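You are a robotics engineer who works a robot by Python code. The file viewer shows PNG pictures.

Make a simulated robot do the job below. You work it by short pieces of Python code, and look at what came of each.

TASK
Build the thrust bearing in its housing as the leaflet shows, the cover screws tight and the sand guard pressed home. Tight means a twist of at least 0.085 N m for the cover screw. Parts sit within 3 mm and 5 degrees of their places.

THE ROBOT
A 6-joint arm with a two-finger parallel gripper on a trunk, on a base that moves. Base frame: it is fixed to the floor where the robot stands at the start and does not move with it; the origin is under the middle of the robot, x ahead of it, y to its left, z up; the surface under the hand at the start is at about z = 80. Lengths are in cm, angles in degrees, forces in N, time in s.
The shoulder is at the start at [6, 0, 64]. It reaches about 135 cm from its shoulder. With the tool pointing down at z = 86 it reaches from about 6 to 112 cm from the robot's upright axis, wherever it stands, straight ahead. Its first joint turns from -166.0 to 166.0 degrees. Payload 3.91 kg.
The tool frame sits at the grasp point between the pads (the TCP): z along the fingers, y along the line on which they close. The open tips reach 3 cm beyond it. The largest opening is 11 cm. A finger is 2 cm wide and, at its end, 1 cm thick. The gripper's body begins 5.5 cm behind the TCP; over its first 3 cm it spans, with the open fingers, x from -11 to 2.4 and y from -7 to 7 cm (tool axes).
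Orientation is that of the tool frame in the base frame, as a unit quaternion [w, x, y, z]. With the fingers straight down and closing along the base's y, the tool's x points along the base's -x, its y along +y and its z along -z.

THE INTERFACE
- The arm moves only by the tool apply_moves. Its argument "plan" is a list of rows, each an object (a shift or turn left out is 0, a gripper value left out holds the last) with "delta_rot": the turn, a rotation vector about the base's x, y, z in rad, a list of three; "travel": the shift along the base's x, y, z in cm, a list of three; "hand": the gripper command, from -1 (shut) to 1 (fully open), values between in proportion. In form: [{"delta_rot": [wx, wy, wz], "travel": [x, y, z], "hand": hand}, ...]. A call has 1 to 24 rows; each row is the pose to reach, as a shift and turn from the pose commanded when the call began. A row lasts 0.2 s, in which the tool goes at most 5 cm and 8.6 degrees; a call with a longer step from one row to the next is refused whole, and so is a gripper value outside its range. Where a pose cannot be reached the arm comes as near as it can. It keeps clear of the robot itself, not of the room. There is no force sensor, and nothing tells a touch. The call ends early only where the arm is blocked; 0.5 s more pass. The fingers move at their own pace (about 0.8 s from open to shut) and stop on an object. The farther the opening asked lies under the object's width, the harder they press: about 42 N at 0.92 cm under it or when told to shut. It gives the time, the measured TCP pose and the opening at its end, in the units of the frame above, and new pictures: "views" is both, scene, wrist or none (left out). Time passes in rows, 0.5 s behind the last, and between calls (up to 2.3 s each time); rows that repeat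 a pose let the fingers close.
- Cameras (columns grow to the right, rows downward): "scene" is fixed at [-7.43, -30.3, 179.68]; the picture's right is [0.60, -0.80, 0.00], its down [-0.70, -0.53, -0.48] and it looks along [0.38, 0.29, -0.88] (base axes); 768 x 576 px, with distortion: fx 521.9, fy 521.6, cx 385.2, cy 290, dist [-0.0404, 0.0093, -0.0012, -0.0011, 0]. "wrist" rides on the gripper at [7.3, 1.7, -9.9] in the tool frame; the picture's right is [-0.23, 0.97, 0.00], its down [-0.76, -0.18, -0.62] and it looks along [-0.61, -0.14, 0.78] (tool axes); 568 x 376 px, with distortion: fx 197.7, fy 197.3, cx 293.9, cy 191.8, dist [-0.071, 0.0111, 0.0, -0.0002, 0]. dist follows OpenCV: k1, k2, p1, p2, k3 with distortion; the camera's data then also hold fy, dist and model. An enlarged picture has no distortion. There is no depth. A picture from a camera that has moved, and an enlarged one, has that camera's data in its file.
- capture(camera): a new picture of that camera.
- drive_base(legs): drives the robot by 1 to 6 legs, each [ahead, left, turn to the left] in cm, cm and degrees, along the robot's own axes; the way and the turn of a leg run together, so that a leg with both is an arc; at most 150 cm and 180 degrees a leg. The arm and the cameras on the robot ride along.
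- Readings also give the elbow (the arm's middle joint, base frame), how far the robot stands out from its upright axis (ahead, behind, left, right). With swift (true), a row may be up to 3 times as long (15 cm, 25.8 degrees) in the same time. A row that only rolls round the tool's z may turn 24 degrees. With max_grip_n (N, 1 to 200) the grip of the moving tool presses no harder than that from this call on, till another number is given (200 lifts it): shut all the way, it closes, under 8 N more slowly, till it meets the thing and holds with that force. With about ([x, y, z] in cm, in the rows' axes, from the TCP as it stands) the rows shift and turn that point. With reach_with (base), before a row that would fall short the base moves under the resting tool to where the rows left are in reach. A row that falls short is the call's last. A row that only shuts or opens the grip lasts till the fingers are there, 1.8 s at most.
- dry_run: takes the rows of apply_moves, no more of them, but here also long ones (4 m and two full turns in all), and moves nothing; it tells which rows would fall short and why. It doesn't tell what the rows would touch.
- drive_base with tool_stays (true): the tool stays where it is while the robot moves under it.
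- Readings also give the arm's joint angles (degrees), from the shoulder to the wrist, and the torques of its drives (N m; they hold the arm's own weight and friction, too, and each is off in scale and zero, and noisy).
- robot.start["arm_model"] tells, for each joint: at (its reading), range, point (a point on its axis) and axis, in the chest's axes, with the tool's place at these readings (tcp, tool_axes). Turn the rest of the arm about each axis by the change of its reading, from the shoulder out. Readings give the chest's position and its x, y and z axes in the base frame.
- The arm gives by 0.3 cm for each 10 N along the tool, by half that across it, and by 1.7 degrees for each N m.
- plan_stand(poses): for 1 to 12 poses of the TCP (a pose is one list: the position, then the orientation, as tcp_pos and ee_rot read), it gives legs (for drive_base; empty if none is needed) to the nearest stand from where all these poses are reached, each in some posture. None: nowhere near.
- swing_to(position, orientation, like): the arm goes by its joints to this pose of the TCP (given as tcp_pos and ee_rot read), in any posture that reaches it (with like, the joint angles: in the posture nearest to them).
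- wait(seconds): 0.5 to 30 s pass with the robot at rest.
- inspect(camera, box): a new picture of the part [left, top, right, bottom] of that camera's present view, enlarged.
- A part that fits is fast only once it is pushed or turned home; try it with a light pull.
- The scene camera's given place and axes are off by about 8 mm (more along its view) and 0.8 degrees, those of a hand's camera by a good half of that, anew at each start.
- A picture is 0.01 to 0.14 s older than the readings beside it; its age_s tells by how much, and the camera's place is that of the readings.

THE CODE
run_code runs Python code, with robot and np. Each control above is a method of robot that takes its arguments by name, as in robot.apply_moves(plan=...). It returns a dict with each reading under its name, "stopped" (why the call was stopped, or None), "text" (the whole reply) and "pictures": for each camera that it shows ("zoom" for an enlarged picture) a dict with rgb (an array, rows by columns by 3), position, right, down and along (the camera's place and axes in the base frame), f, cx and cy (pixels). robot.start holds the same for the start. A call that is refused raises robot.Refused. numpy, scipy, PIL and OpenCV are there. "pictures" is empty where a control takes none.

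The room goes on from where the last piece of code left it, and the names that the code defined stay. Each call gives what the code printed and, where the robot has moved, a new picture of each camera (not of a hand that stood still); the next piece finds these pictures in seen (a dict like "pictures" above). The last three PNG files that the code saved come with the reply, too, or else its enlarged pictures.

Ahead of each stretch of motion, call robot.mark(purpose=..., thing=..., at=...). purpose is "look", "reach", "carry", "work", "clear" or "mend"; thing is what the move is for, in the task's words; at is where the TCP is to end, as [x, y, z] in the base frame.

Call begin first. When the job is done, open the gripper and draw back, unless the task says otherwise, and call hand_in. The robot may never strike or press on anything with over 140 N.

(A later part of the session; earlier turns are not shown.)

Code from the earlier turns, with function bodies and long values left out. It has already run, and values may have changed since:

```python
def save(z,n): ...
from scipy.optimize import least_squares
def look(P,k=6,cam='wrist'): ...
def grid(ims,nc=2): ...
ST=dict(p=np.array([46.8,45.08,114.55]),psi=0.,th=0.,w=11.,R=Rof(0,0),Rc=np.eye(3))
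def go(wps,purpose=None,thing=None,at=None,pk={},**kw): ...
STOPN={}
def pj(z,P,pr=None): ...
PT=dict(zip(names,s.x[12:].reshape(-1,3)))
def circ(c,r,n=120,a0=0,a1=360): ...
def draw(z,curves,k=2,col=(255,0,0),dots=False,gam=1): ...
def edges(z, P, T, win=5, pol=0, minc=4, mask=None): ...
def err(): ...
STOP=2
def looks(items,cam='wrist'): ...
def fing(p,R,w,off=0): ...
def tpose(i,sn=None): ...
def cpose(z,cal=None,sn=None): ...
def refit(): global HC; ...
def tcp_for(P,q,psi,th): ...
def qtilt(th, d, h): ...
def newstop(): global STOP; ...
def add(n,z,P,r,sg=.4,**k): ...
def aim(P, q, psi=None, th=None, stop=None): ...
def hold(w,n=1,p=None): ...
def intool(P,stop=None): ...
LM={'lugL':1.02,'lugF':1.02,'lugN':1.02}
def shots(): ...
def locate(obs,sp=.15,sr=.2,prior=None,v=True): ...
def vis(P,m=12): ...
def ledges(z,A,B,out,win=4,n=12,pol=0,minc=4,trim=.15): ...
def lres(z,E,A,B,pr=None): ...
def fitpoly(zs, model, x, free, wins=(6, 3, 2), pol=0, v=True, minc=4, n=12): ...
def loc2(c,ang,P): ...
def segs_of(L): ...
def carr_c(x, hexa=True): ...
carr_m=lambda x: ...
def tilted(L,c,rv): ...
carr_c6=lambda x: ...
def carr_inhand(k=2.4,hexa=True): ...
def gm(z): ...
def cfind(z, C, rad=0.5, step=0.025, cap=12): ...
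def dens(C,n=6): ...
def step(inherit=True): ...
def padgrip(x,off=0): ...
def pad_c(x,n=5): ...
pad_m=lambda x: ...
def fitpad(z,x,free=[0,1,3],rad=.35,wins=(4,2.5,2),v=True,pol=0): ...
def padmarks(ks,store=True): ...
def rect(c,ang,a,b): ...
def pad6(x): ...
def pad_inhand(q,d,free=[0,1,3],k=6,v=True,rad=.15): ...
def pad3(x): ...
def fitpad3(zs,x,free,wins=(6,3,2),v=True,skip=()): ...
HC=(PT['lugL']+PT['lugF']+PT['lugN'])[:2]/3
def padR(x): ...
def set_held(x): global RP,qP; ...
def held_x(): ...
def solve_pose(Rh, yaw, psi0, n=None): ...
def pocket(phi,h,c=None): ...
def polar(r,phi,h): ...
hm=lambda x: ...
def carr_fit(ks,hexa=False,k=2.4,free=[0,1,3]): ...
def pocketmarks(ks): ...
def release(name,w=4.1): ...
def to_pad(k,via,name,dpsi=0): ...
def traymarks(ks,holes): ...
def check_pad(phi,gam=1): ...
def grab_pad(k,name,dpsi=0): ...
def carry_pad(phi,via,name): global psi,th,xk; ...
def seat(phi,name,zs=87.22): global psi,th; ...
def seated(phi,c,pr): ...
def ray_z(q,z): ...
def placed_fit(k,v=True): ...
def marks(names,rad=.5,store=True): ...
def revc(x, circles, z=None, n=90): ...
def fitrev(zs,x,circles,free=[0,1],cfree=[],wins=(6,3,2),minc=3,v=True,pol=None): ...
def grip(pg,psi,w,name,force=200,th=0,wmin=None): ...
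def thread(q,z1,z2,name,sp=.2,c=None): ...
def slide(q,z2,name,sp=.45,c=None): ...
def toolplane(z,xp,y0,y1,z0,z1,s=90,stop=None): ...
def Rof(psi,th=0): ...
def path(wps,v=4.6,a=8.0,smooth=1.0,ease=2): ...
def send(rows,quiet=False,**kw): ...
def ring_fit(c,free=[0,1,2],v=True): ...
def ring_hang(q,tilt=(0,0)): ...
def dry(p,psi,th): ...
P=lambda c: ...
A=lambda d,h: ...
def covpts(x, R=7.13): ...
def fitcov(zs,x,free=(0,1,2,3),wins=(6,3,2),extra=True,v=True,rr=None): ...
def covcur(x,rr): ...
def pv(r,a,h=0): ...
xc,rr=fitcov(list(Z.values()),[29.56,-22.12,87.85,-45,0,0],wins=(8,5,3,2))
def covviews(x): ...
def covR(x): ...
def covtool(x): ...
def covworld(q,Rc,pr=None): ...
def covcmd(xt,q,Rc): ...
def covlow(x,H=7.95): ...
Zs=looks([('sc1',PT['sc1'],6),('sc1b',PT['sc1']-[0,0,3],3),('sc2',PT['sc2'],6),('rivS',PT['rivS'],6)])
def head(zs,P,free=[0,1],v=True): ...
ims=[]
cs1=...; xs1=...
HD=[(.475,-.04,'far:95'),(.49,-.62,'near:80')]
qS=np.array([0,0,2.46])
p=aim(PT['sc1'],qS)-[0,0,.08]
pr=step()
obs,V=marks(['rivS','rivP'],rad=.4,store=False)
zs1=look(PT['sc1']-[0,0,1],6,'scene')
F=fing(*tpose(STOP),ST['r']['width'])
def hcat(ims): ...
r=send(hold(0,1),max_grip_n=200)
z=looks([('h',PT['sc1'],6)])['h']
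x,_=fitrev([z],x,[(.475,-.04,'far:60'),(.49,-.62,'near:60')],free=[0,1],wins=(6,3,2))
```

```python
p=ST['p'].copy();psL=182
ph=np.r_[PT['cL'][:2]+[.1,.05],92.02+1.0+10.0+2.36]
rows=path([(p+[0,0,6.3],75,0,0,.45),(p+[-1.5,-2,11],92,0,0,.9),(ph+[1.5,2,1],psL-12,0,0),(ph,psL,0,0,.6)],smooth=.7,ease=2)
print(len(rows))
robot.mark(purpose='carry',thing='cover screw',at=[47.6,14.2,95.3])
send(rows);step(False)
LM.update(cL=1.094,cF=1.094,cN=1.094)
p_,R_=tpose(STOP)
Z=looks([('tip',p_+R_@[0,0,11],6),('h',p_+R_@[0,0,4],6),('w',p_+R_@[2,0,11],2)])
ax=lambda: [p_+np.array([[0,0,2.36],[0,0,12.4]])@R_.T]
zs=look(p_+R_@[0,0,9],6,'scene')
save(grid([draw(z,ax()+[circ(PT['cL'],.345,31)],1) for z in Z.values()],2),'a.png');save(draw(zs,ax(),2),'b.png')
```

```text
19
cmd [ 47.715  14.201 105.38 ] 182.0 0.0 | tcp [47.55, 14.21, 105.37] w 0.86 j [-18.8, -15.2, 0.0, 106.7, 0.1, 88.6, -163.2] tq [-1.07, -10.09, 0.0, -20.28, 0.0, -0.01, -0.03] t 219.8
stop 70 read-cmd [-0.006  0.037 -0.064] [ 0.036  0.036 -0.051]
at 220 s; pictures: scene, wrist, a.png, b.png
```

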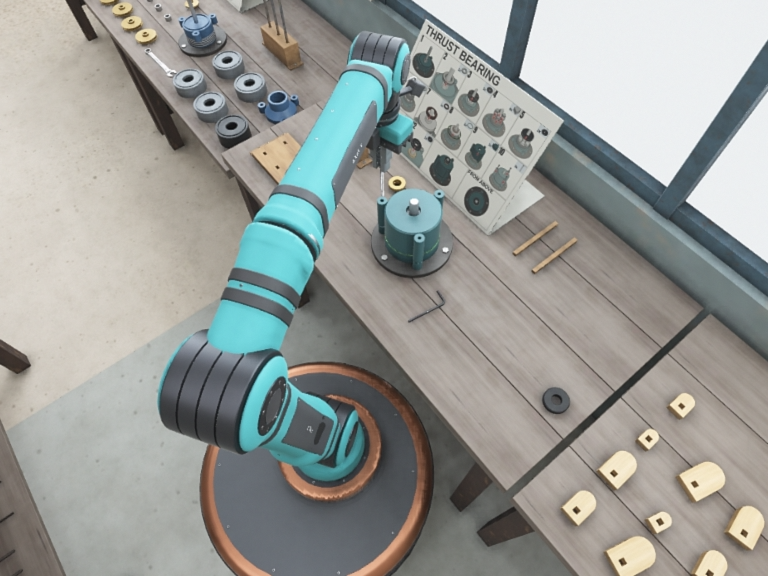

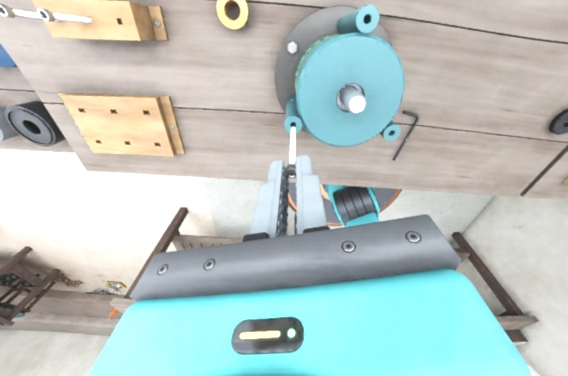

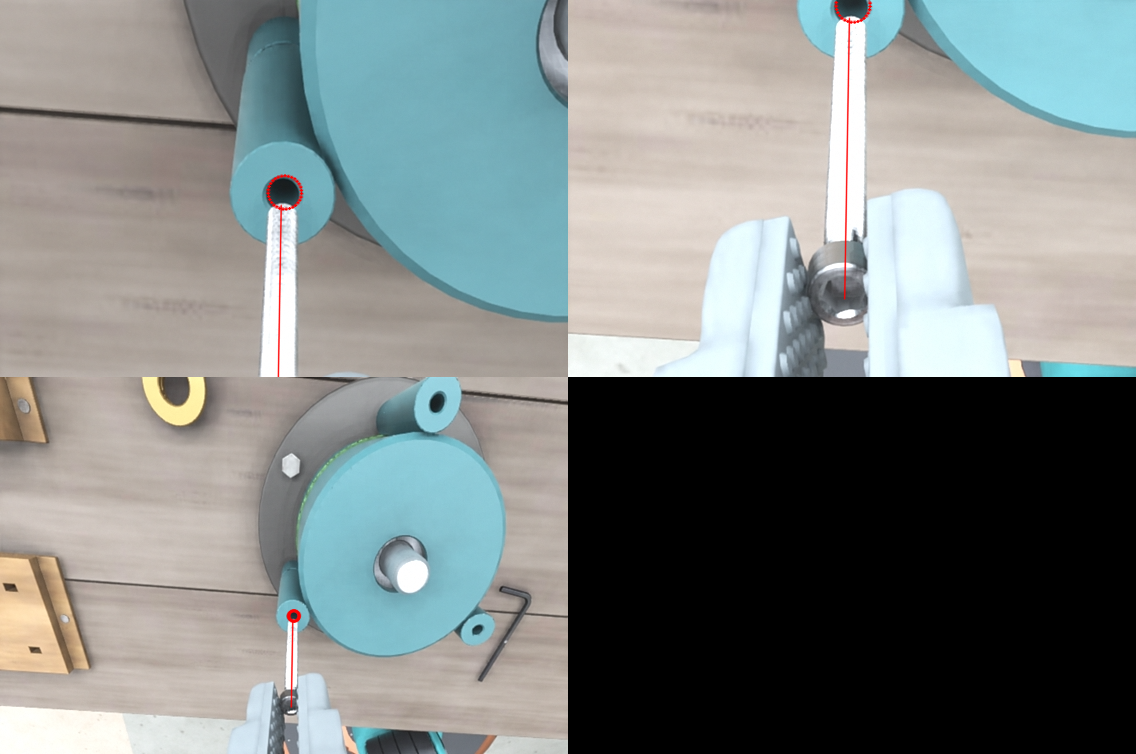

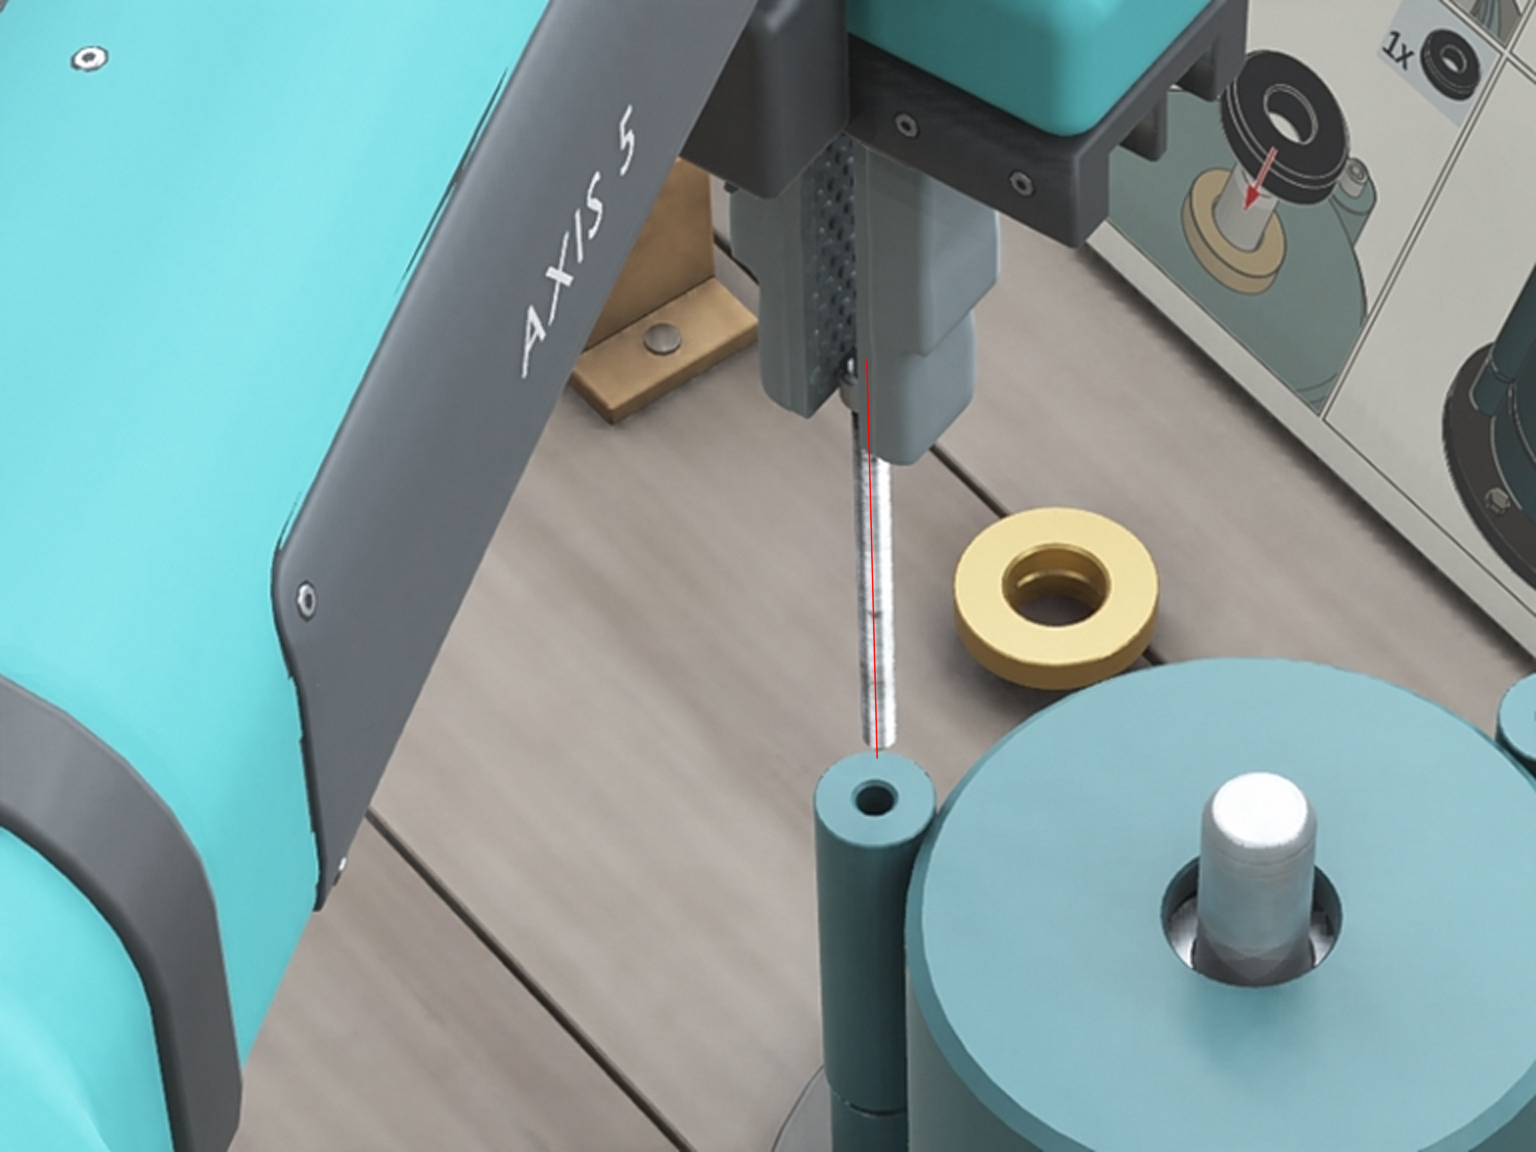

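```python
obs,V=marks(['boltF','bush','rivS','rivP','shaft'],rad=.4,store=False);locate(obs)
Zc=looks([(k,PT[k],6) for k in('cL','cF','cN')]+[('c',np.r_[HC,92],3)])
zsc=look(np.r_[HC,92]+[-1,0,0],6,'scene')
xcv,rr_=fitcov(list(Zc.values())+[zsc],np.r_[49.46,7.26,92.02,-14.96,0,0],free=range(6),wins=(5,3,2),rr=rr,extra=False)
for k,P in zip(('cL','cF','cN'),covpts(xcv)): print(k,P,PT[k]);PT[k]=P
def shank(x,z=None):
    # x: tip xyz, head-underside xyz -> two silhouette lines and the tip's end arc
    a,b=x[:3],x[3:6];u=(b-a)/np.linalg.norm(b-a);c=cpose(z)[0];n=np.cross(u,c-a);n/=np.linalg.norm(n);m=np.cross(n,u)
    t=np.linspace(.03,.8,30)[:,None];g=np.radians(np.linspace(-60,60,15))[:,None]
    return [(a+t*(b-a)+s*.3*n,np.tile(s*n,(30,1))) for s in(-1,1)]+[(a+.06*u+.3*(np.cos(g)*m+np.sin(g)*n),np.cos(g)*m+np.sin(g)*n)]
def fitshank(zs,x,free=range(5),wins=(6,3,2),L=None):
    x=np.array(x,float);free=list(free)
    for w in wins:
        E=[]
        for z in zs:
            for k,(P,N) in enumerate(shank(x,z)):
                e=edges(z,P,N,w,0,3)
                if len(e): E.append((z,k,np.asarray(e)))
        def f(y):
            xx=x.copy();xx[free]=y;r=[]
            for z,k,e in E:
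                uv=pj(z,shank(xx,z)[k][0])
                if k<2:
                    d=uv[-1]-uv[0];d/=np.linalg.norm(d);r.append((e-uv[0])@[d[1],-d[0]])
                else:
                    D=np.linalg.norm(e[:,None]-uv[None,:-1],axis=2).argmin(1);d=uv[D+1]-uv[D];d/=np.linalg.norm(d,axis=1,keepdims=True);r.append(((e-uv[D])*np.c_[d[:,1],-d[:,0]]).sum(1))
            return np.concatenate(r+[(y-x[free])*.5])
        s=least_squares(f,x[free],loss='cauchy',f_scale=.7);x[free]=s.x
    print(x,'len',np.linalg.norm(x[:3]-x[3:6]),[len(e[2]) for e in E],np.median(abs(s.fun)));return x
p_,R_=tpose(STOP)
xk=fitshank([Z['tip'],Z['h'],zs],np.r_[p_+R_@[0,0,12],p_+R_@[0,0,2.98]])
print('tip in tool',intool(xk[:3]),'top',intool(xk[3:]),'tip-hole',xk[:3]-PT['cL'])
save(hcat([draw(z,[c[0] for c in shank(xk,z)]+[circ(PT['cL'],.345,31)],k)[a:b,c:d] for z,k,a,b,c,d in((Z['tip'],3,300,1100,600,1100),(zs,4,900,1700,1500,2000))]),'a.png')
```

```text
marks [('boltF', [0.0, 0.0]), ('rivS', [0.03, 0.0]), ('rivP', [0.05, -0.02]), ('shaft', [-0.02, 0.0])]
located [ 0.032 -0.012 -0.056 -0.024  0.105  0.049] res px [0.2 0.5 0.3 0.8]
[ 49.438   7.296  91.958 -14.883   0.014   0.093] [0.344 1.094 5.811 1.598] n [(0, 54), (1, 54), (6, 27), (7, 18), (2, 60), (3, 43), (6, 11), (4, 58), (5, 56), (6, 29), (7, 5), (0, 50), (1, 56), (3, 20), (4, 60), (5, 58), (6, 115), (7, 42), (0, 43), (1, 57), (2, 47), (3, 51), (4, 40), (5, 59), (6, 102), (7, 49)] med 0.26
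cL [47.579 14.179 91.962] [47.615 14.151 92.02 ]
cF [56.329  5.465 91.946] [56.353  5.424 92.02 ]
cN [44.407  2.244 91.965] [44.427  2.22  92.02 ]
[ 47.718  14.142  93.597  47.718  14.171 102.344] len 8.747328472066974 [4, 27, 15, 6, 30, 15, 29, 30, 12] 0.25476480737245283
tip in tool [-0.009  0.041 11.727] top [-0.024  0.016  2.98 ] tip-hole [ 0.139 -0.037  1.635]
at 220 s; pictures: a.png
```

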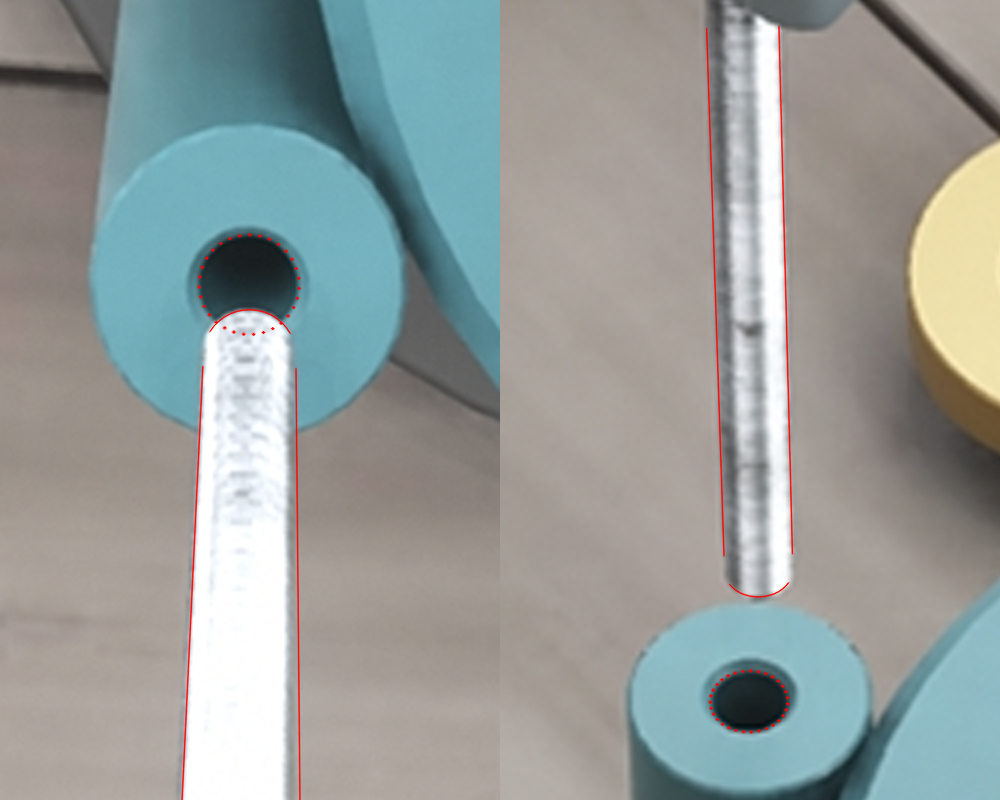

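```python
qT=intool(xk[:3]);qU=intool(xk[3:])
def shotip(k,scene=True):
    p_,R_=tpose(STOP)
    obs,V=marks([m for m in ['cL','cF','cN','shaft','boltF','boltN','boltR'] if m not in USED],rad=.35,store=False)
    locate(obs,prior=STOPN[STOP].copy())
    p_,R_=tpose(STOP);T_=p_+R_@qT;print('tip-hole',T_-PT[k])
    z=looks([('t',PT[k],6)])['t'];zs=look(PT[k]+[0,0,3],6,'scene');x=np.r_[T_,p_+R_@qU]
    uv=pj(z,PT[k])*3;us=pj(zs,PT[k])*4
    cr=lambda im,u,w=300,a=350,b=400: np.pad(im,((500,500),(500,500),(0,0)))[int(u[1])+500-a:int(u[1])+500+b,int(u[0])+500-w:int(u[0])+500+w]
    save(hcat([cr(draw(z,[c[0] for c in shank(x,z)]+[circ(PT[k],.345,31)],3),uv),cr(draw(zs,[c[0] for c in shank(x,zs)]+[circ(PT[k],.345,31)],4),us,a=500,b=250)]),'a.png')
    return T_
USED=[]
p=aim(PT['cL']+[0,0,.4],qT)
go([(p+[0,0,.5],psL,0,0,.2),(p,psL,0,0,.12)],'carry','cover screw',at=[47.6,14.2,95.3],pk=dict(smooth=.2,ease=1));step()
T_=shotip('cL')
```

```text
cmd [ 47.576  14.238 104.145] 182.0 0.0 | tcp [47.43, 14.29, 104.15] w 0.86 j [-18.9, -15.4, 0.0, 108.0, 0.1, 87.4, -163.1] tq [-1.29, -9.28, 0.24, -20.49, 0.0, -0.04, -0.03] t 220.8
stop 71 read-cmd [-0.071 -0.083  0.011] [-0.069  0.066 -0.089]
marks [('cL', [-0.02, -0.05]), ('cN', [0.0, -0.05]), ('shaft', [0.0, -0.05]), ('boltF', [-0.02, -0.07])]
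located [ 0.05   0.049 -0.051 -0.018  0.129 -0.005] res px [0.1 0.1 0.6 0.1]
tip-hole [0.014 0.062 0.405]
at 221 s; pictures: scene, wrist, a.png
```

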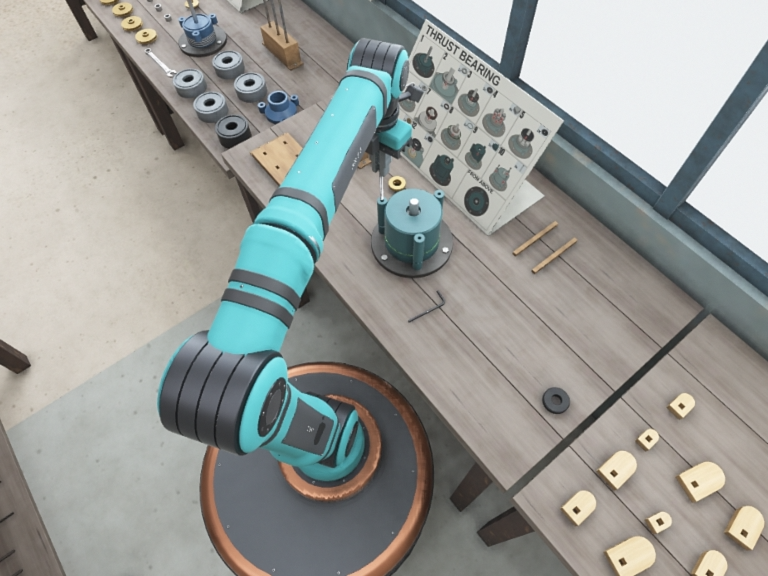

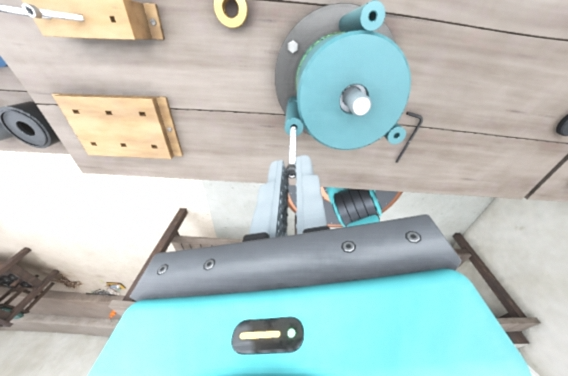

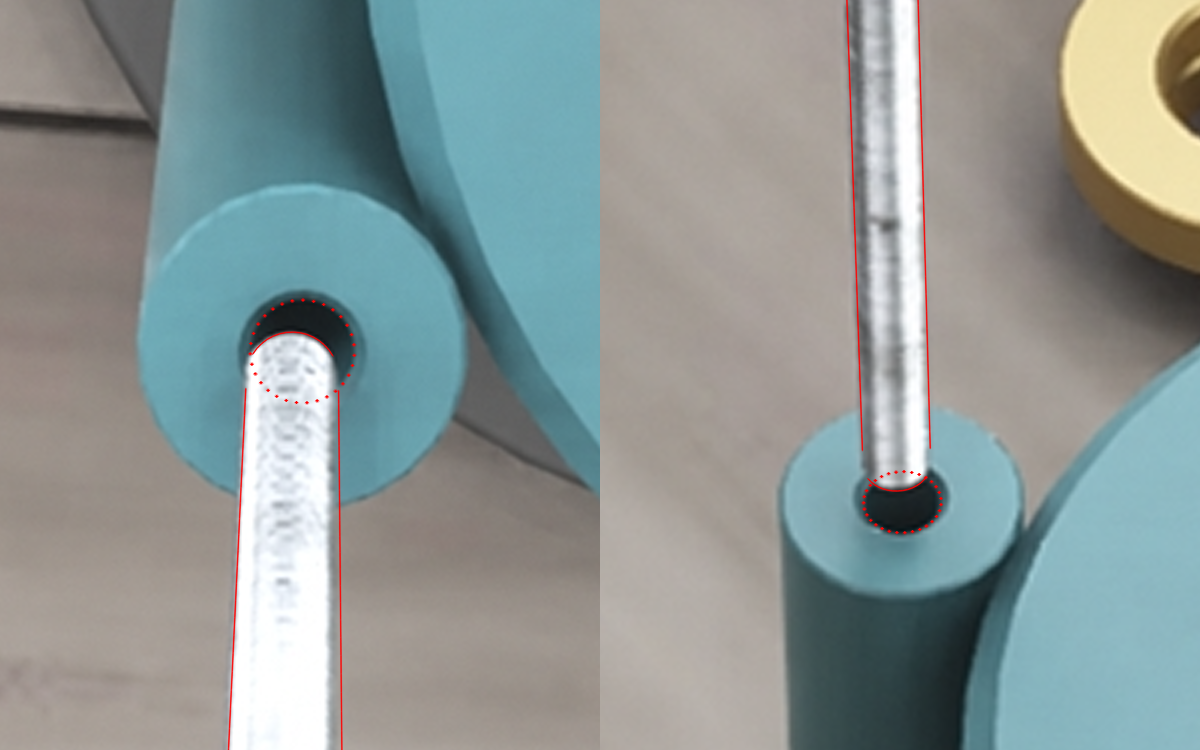

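```python
p0=ST['p']+[-.01,-.045,0]
p2=aim(np.r_[PT['cL'][:2],83.85],qU*[1,1,0]+[0,0,qT[2]]);print(p0,p2)
go([(p0-[0,0,1.2],psL,0,0,.1),(p2+[0,0,.8],psL,0,0,.35),(p2,psL,0,0,.12)],'carry','cover screw',pk=dict(smooth=.4,ease=1));step()
def shohead(k,g=None,fit=True):
    obs,V=marks([m for m in ['cL','cF','cN','shaft','boltF','boltN','boltR','rivS','rivP'] if m not in USED+[k]],rad=.35,store=False)
    locate(obs,prior=STOPN[STOP].copy())
    p_,R_=tpose(STOP);print('hole in tool',intool(PT[k]),'tips above lug',p_[2]-3-PT[k][2])
    z=looks([('t',PT[k]+[0,0,.6],6)])['t'];zs=look(PT[k]+[0,0,1],6,'scene')
    x=np.r_[p_+R_@[0,0,2.364] if g is None else PT[k]+[0,0,g],0,0]
    if fit: x,_=fitrev([z],np.r_[PT[k][:2],x[2]],[(.475,-.04,'far:60'),(.49,-.62,'near:60')],free=[2],wins=(6,3,2));print('head gap',x[2]-.62-PT[k][2])
    us=pj(zs,PT[k])*4
    cr=lambda im,u,w=300,a=350,b=400: np.pad(im,((600,600),(600,600),(0,0)))[int(u[1])+600-a:int(u[1])+600+b,int(u[0])+600-w:int(u[0])+600+w]
    save(hcat([draw(z,revc(x,HD,z)+[circ(PT[k],1.094,61)],2),cr(draw(zs,revc(x,HD,zs)+[circ(PT[k],1.094,61)],4),us,a=500,b=250)]),'a.png')
    return x,z
x,z=shohead('cL')
```

```text
[ 47.566  14.193 104.145] [47.579 14.151 95.628]
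cmd [47.579 14.151 95.628] 182.0 0.0 | tcp [47.41, 14.02, 95.62] w 0.86 j [-18.7, -15.0, 0.0, 116.6, 0.1, 78.5, -163.3] tq [-0.88, -10.01, 0.38, -20.3, 0.07, -0.07, -0.1] t 223.1
stop 72 read-cmd [ 0.136 -0.046  0.029] [-0.049  0.062 -0.06 ]
marks [('cN', [0.0, 0.1]), ('boltF', [-0.05, 0.05]), ('rivP', [0.03, -0.15])]
located [ 0.077 -0.021  0.021  0.039  0.07   0.026] res px [0.  0.1 0.7]
hole in tool [-0.07  -0.05   3.687] tips above lug 0.6866726713890472
[47.579 14.179 93.129  0.     0.   ] [[0.475, -0.04], [0.49, -0.62]] n [34, 33] med 0.53
head gap 0.5467473486891663
at 223 s; pictures: scene, wrist, a.png
```

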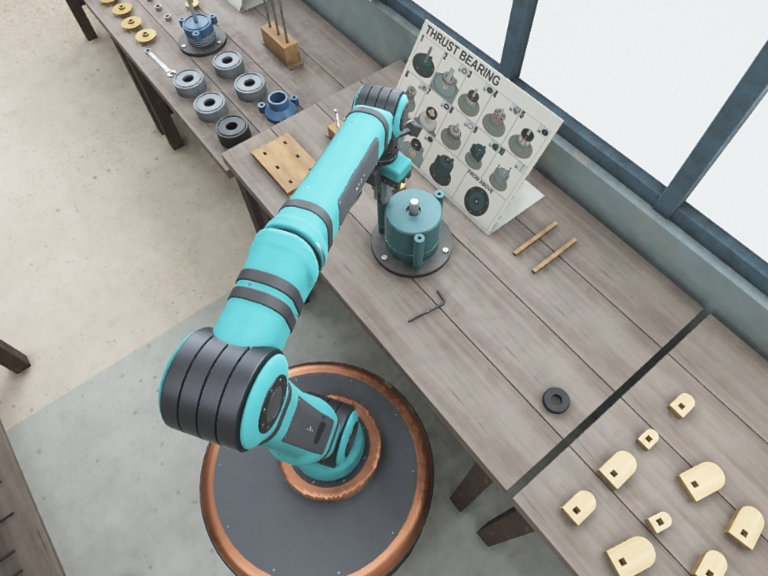

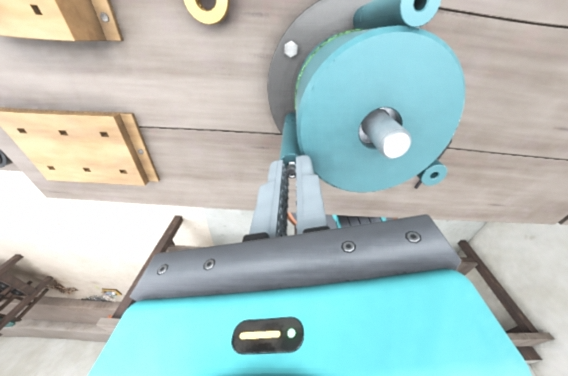

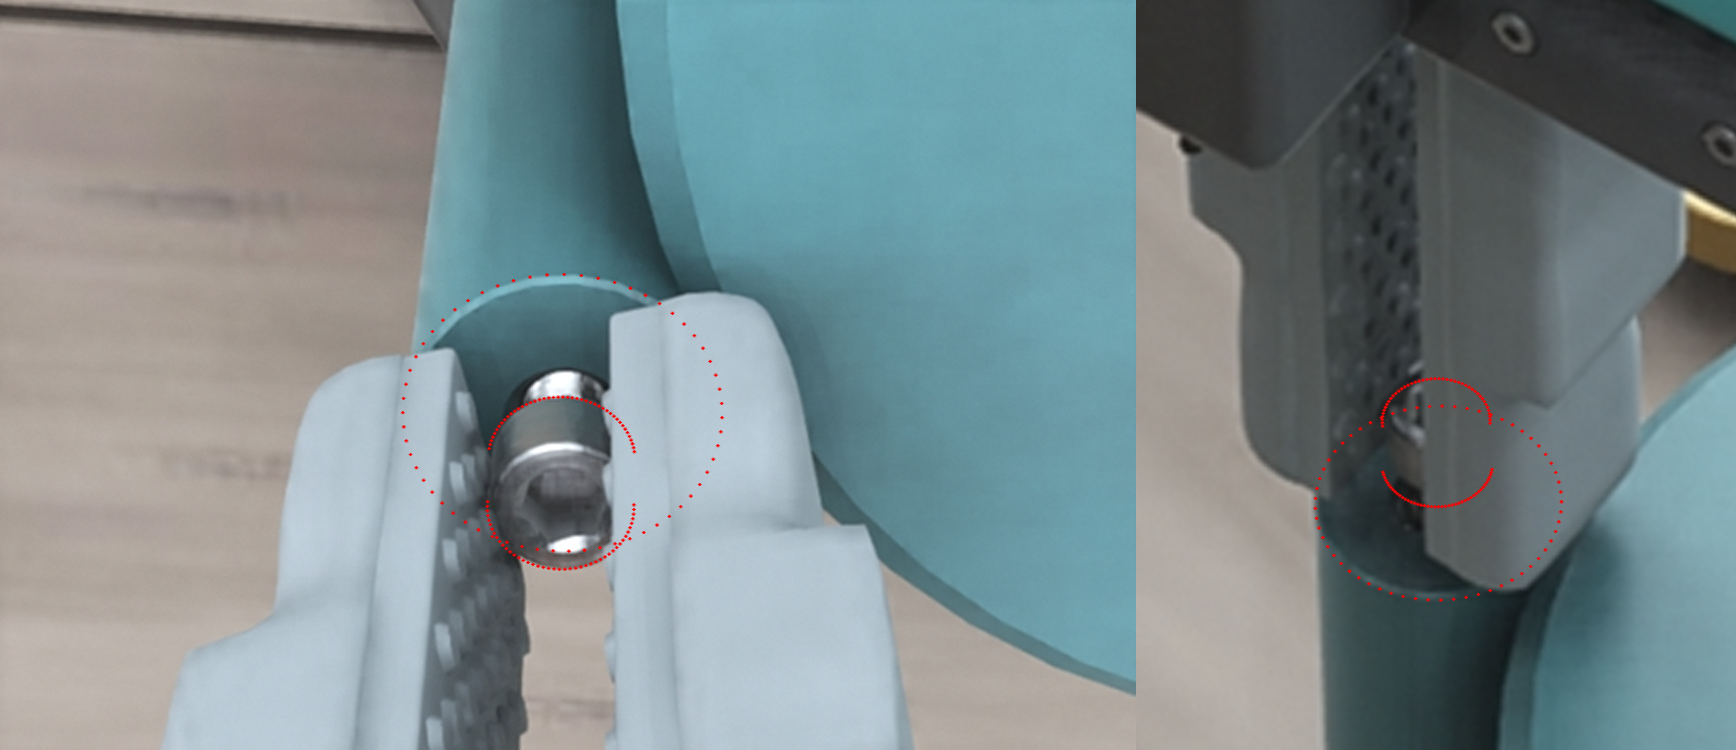

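```python
tqa=np.array(ST['r']['joint torques'])
go([(ST['p']+[-.05,.03,-.5],psL,0,0,.08)],'work','cover screw',pk=dict(smooth=.2,ease=.5));step()
x,z=shohead('cL');print(np.array(ST['r']['joint torques'])-tqa)
```

```text
cmd [47.529 14.181 95.128] 182.0 0.0 | tcp [47.55, 14.04, 95.57] w 0.86 j [-18.8, -15.1, 0.0, 116.7, 0.1, 78.2, -163.2] tq [-1.21, -7.47, -0.03, -14.58, 0.1, 0.96, 0.0] t 223.8
stop 73 read-cmd [ 0.088 -0.038  0.339] [ 0.105 -0.122 -0.073]
marks [('cN', [0.3, 0.33]), ('boltF', [-0.05, 0.0]), ('rivS', [-0.1, -0.35]), ('rivP', [0.18, -0.35])]
located [ 0.084 -0.057  0.42   0.106 -0.107  0.045] res px [0.  0.1 0.3 0.4]
hole in tool [-0.038 -0.05   3.586] tips above lug 0.5859690536050266
[47.579 14.179 93.06   0.     0.   ] [[0.475, -0.04], [0.49, -0.62]] n [30, 30] med 0.69
head gap 0.4781039198309287
[-0.33  2.54 -0.41  5.72  0.03  1.03  0.1 ]
at 224 s; pictures: scene, wrist, a.png
```

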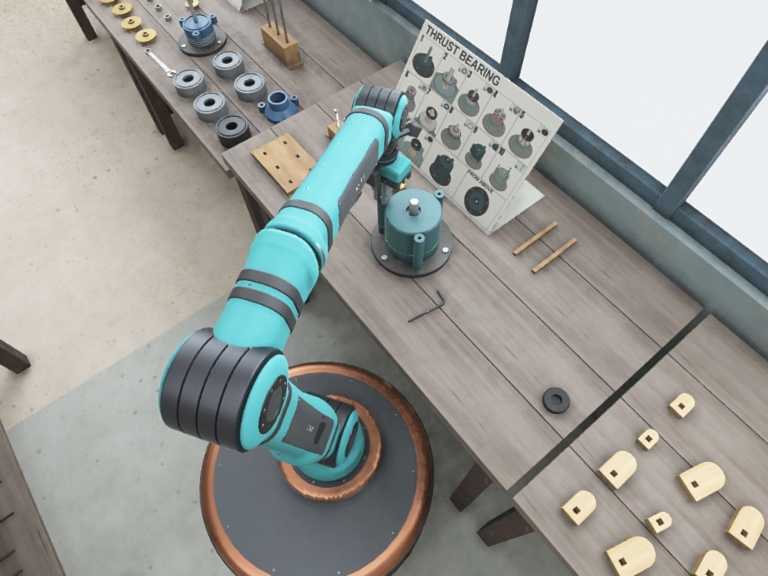

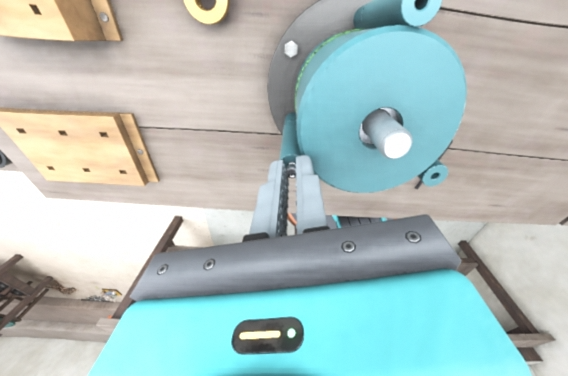

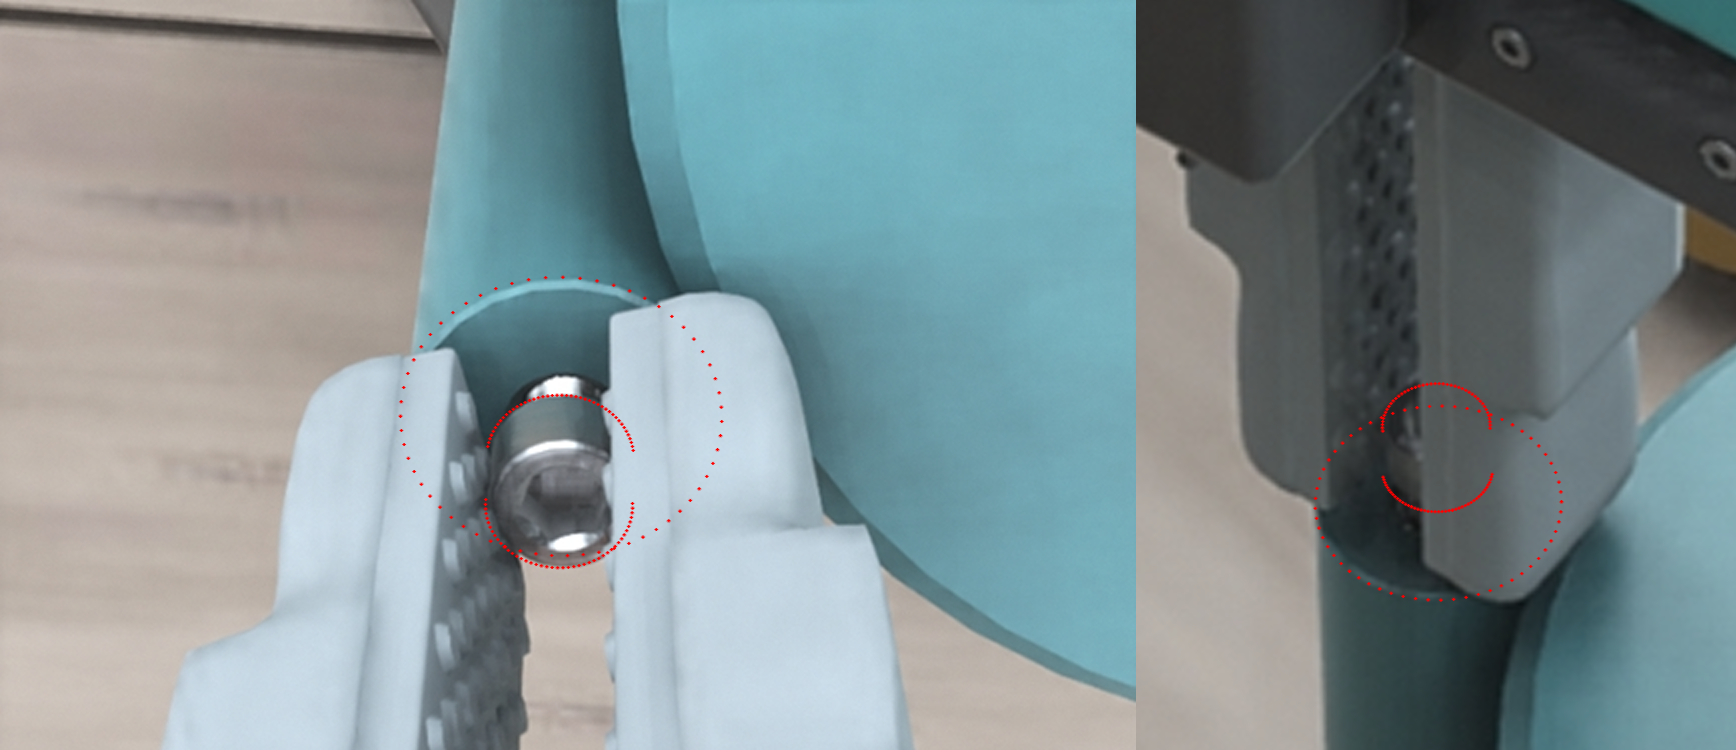

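```python
def rollrows(p,a0,a1,w,first=None,vmax=23.5):
    d=abs(a1-a0);sg=np.sign(a1-a0)
    if d<=50:
        n=max(2,int(np.ceil(d/8.4)));st=[d/n]*n
    else:
        n=int(np.ceil((d-48)/vmax));m=(d-48)/n if n else 0;st=[8,16]+[m]*n+[16,8]
        if m<16: k=d/(48+16*n);st=[8*k,16*k]+[16*k]*n+[16*k,8*k]
    A=a0+sg*np.cumsum(st);A[-1]=a1
    return [(np.array(p,float),float(a),0,w) for a in A]
p=ST['p']+[-.02,.02,.12]
robot.mark(purpose='work',thing='cover screw',at=[47.6,14.2,95.3])
r=send(rollrows(p,psL,-146,0));step()
x,z=shohead('cL');print(np.array(ST['r']['joint torques'])-tqa)
```

```text
cmd [47.509 14.201 95.248] -146.0 0 | tcp [47.47, 14.02, 95.52] w 0.86 j [-19.1, -15.2, 0.0, 116.9, -0.6, 78.0, 164.9] tq [-2.37, -8.69, -0.16, -15.59, 0.91, 1.58, -0.09] t 227.5
stop 74 read-cmd [-0.025 -0.073  0.309] [-0.445 -0.363  0.116]
marks [('cF', [-0.1, -0.12]), ('shaft', [-0.17, -0.22]), ('boltF', [-0.1, 0.03])]
located [ 0.204  0.001  0.197 -0.437 -0.071 -0.051] res px [0.2 3.2 0.2]
hole in tool [-0.112 -0.08   3.482] tips above lug 0.48223786607810837
[47.579 14.179 93.007  0.     0.   ] [[0.475, -0.04], [0.49, -0.62]] n [9, 8] med 0.93
head gap 0.4248577378921965
[-1.49  1.32 -0.54  4.71  0.84  1.65  0.01]
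at 228 s; pictures: scene, wrist, a.png
```

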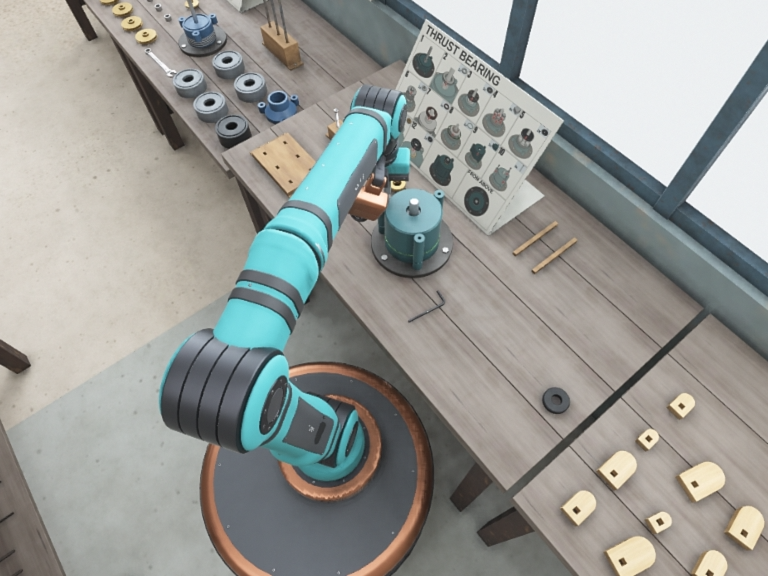

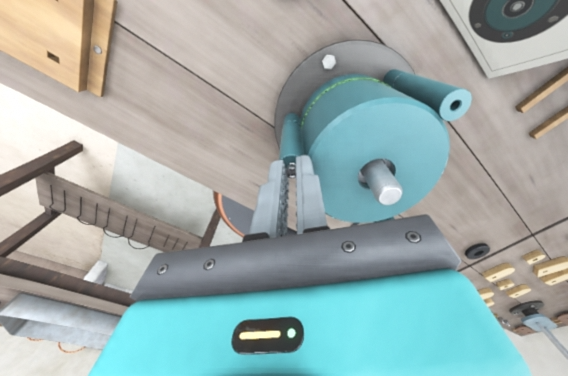

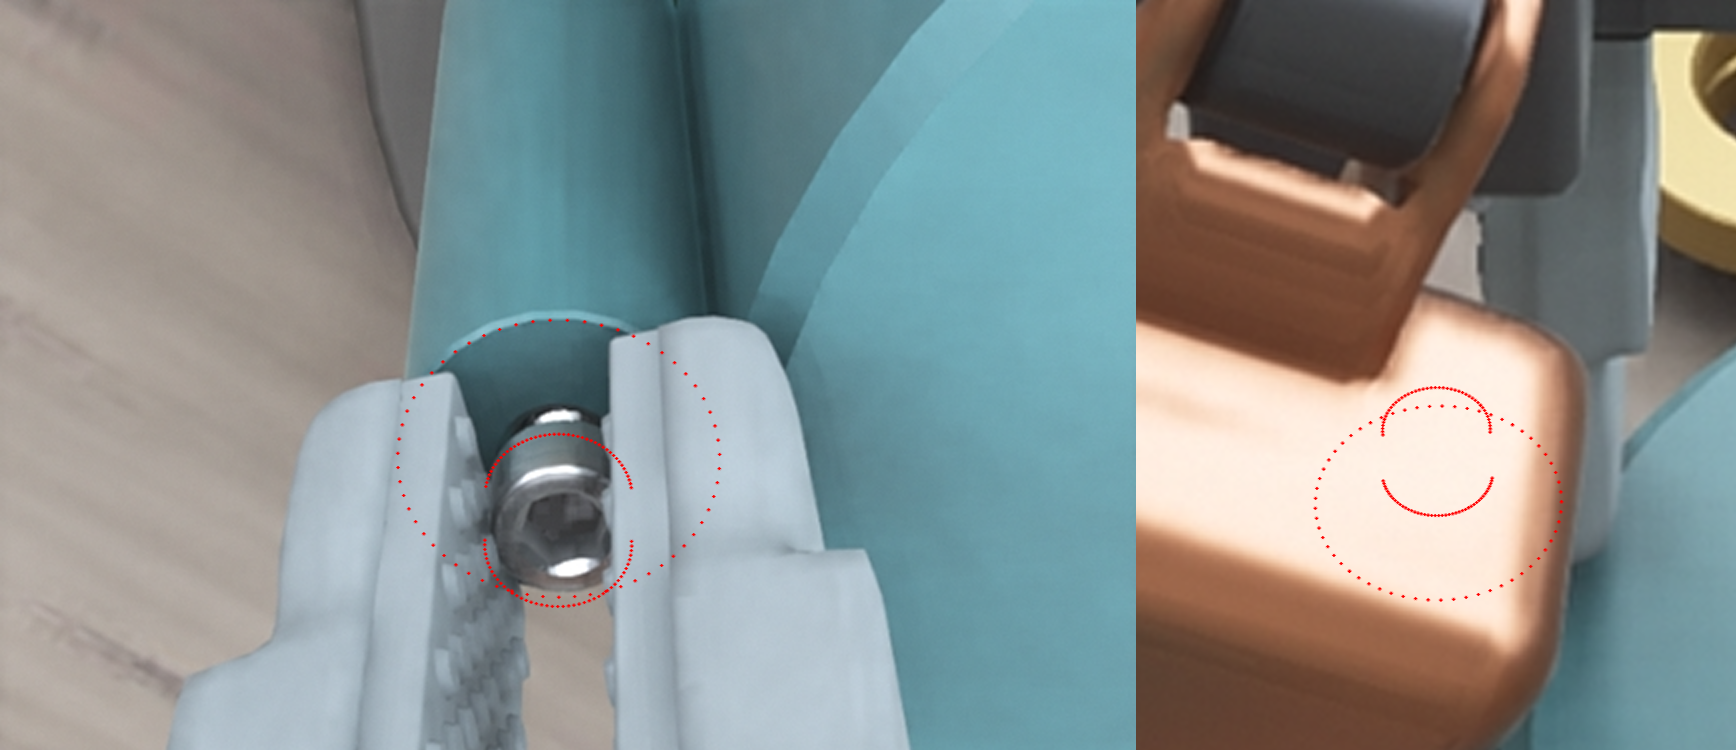

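```python
def gap(k,z,g0,xy0=None,v=True,wins=(8,4,2)):
    P=PT[k].copy()
    if xy0 is not None: P[:2]=xy0
    d,sc=cfind(z,revc(np.r_[P,0,0],[(1.094,0,'near:42')],z),.3)
    xl,_=fitrev([z],P+d,[(1.094,0,'near:42')],free=[0,1],wins=(4,2),v=False)
    best=None
    for g in np.arange(-.05,.75,.02):
        d2,sc=cfind(z,revc(np.r_[xl[:2],P[2]+.62+g,0,0],[(.475,-.04,'far:50'),(.49,-.62,'near:50')],z),.025,cap=20)
        if abs(g-g0)<.25 and (best is None or sc>best[0]): best=(sc,g)
    xh,_=fitrev([z],np.r_[xl[:2],P[2]+.62+best[1]],[(.475,-.04,'far:50'),(.49,-.62,'near:50')],free=[2],wins=(3,2),v=False)
    if v: print('lug',xl[:2]-PT[k][:2],'gap',round(xh[2]-.62-P[2],3))
    return xl,xh
xl,xh=gap('cL',z,.45);zA=z
im1=draw(z,revc(xh,HD,z)+[circ(xl[:3],1.094,61)],2)
robot.mark(purpose='work',thing='cover screw',at=[47.6,14.2,95.3])
p=ST['p'].copy()
send(hold(1.9,1)+rollrows(p,-146,psL,1.9));step(False)
x,z=shohead('cL',g=1.05,fit=False);xl,xh=gap('cL',z,.45)
save(hcat([im1[200:750,250:900],draw(z,revc(xh,HD,z)+[circ(xl[:3],1.094,61)],2)[200:750,250:900]]),'b.png')
```

```text
lug [ 0.009 -0.01 ] gap 0.266
cmd [47.509 14.201 95.248] 182.0 0 | tcp [47.35, 14.09, 95.14] w 1.88 j [-19.0, -15.1, 0.0, 117.2, -0.1, 77.8, -163.0] tq [-1.09, -8.97, 0.5, -19.38, -0.05, 0.2, -0.08] t 231.8
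stop 75 read-cmd [-0.119 -0.013 -0.036] [-0.186 -0.187 -0.115]
marks [('cN', [-0.05, -0.05]), ('boltF', [-0.05, 0.03]), ('rivP', [-0.02, 0.05])]
located [-0.024 -0.    -0.078 -0.112 -0.222 -0.013] res px [0.1 0.3 1.3]
hole in tool [0.082 0.018 3.208] tips above lug 0.20731902316892103
lug [-0.046 -0.001] gap 0.335
at 232 s; pictures: scene, wrist, a.png, b.png
```

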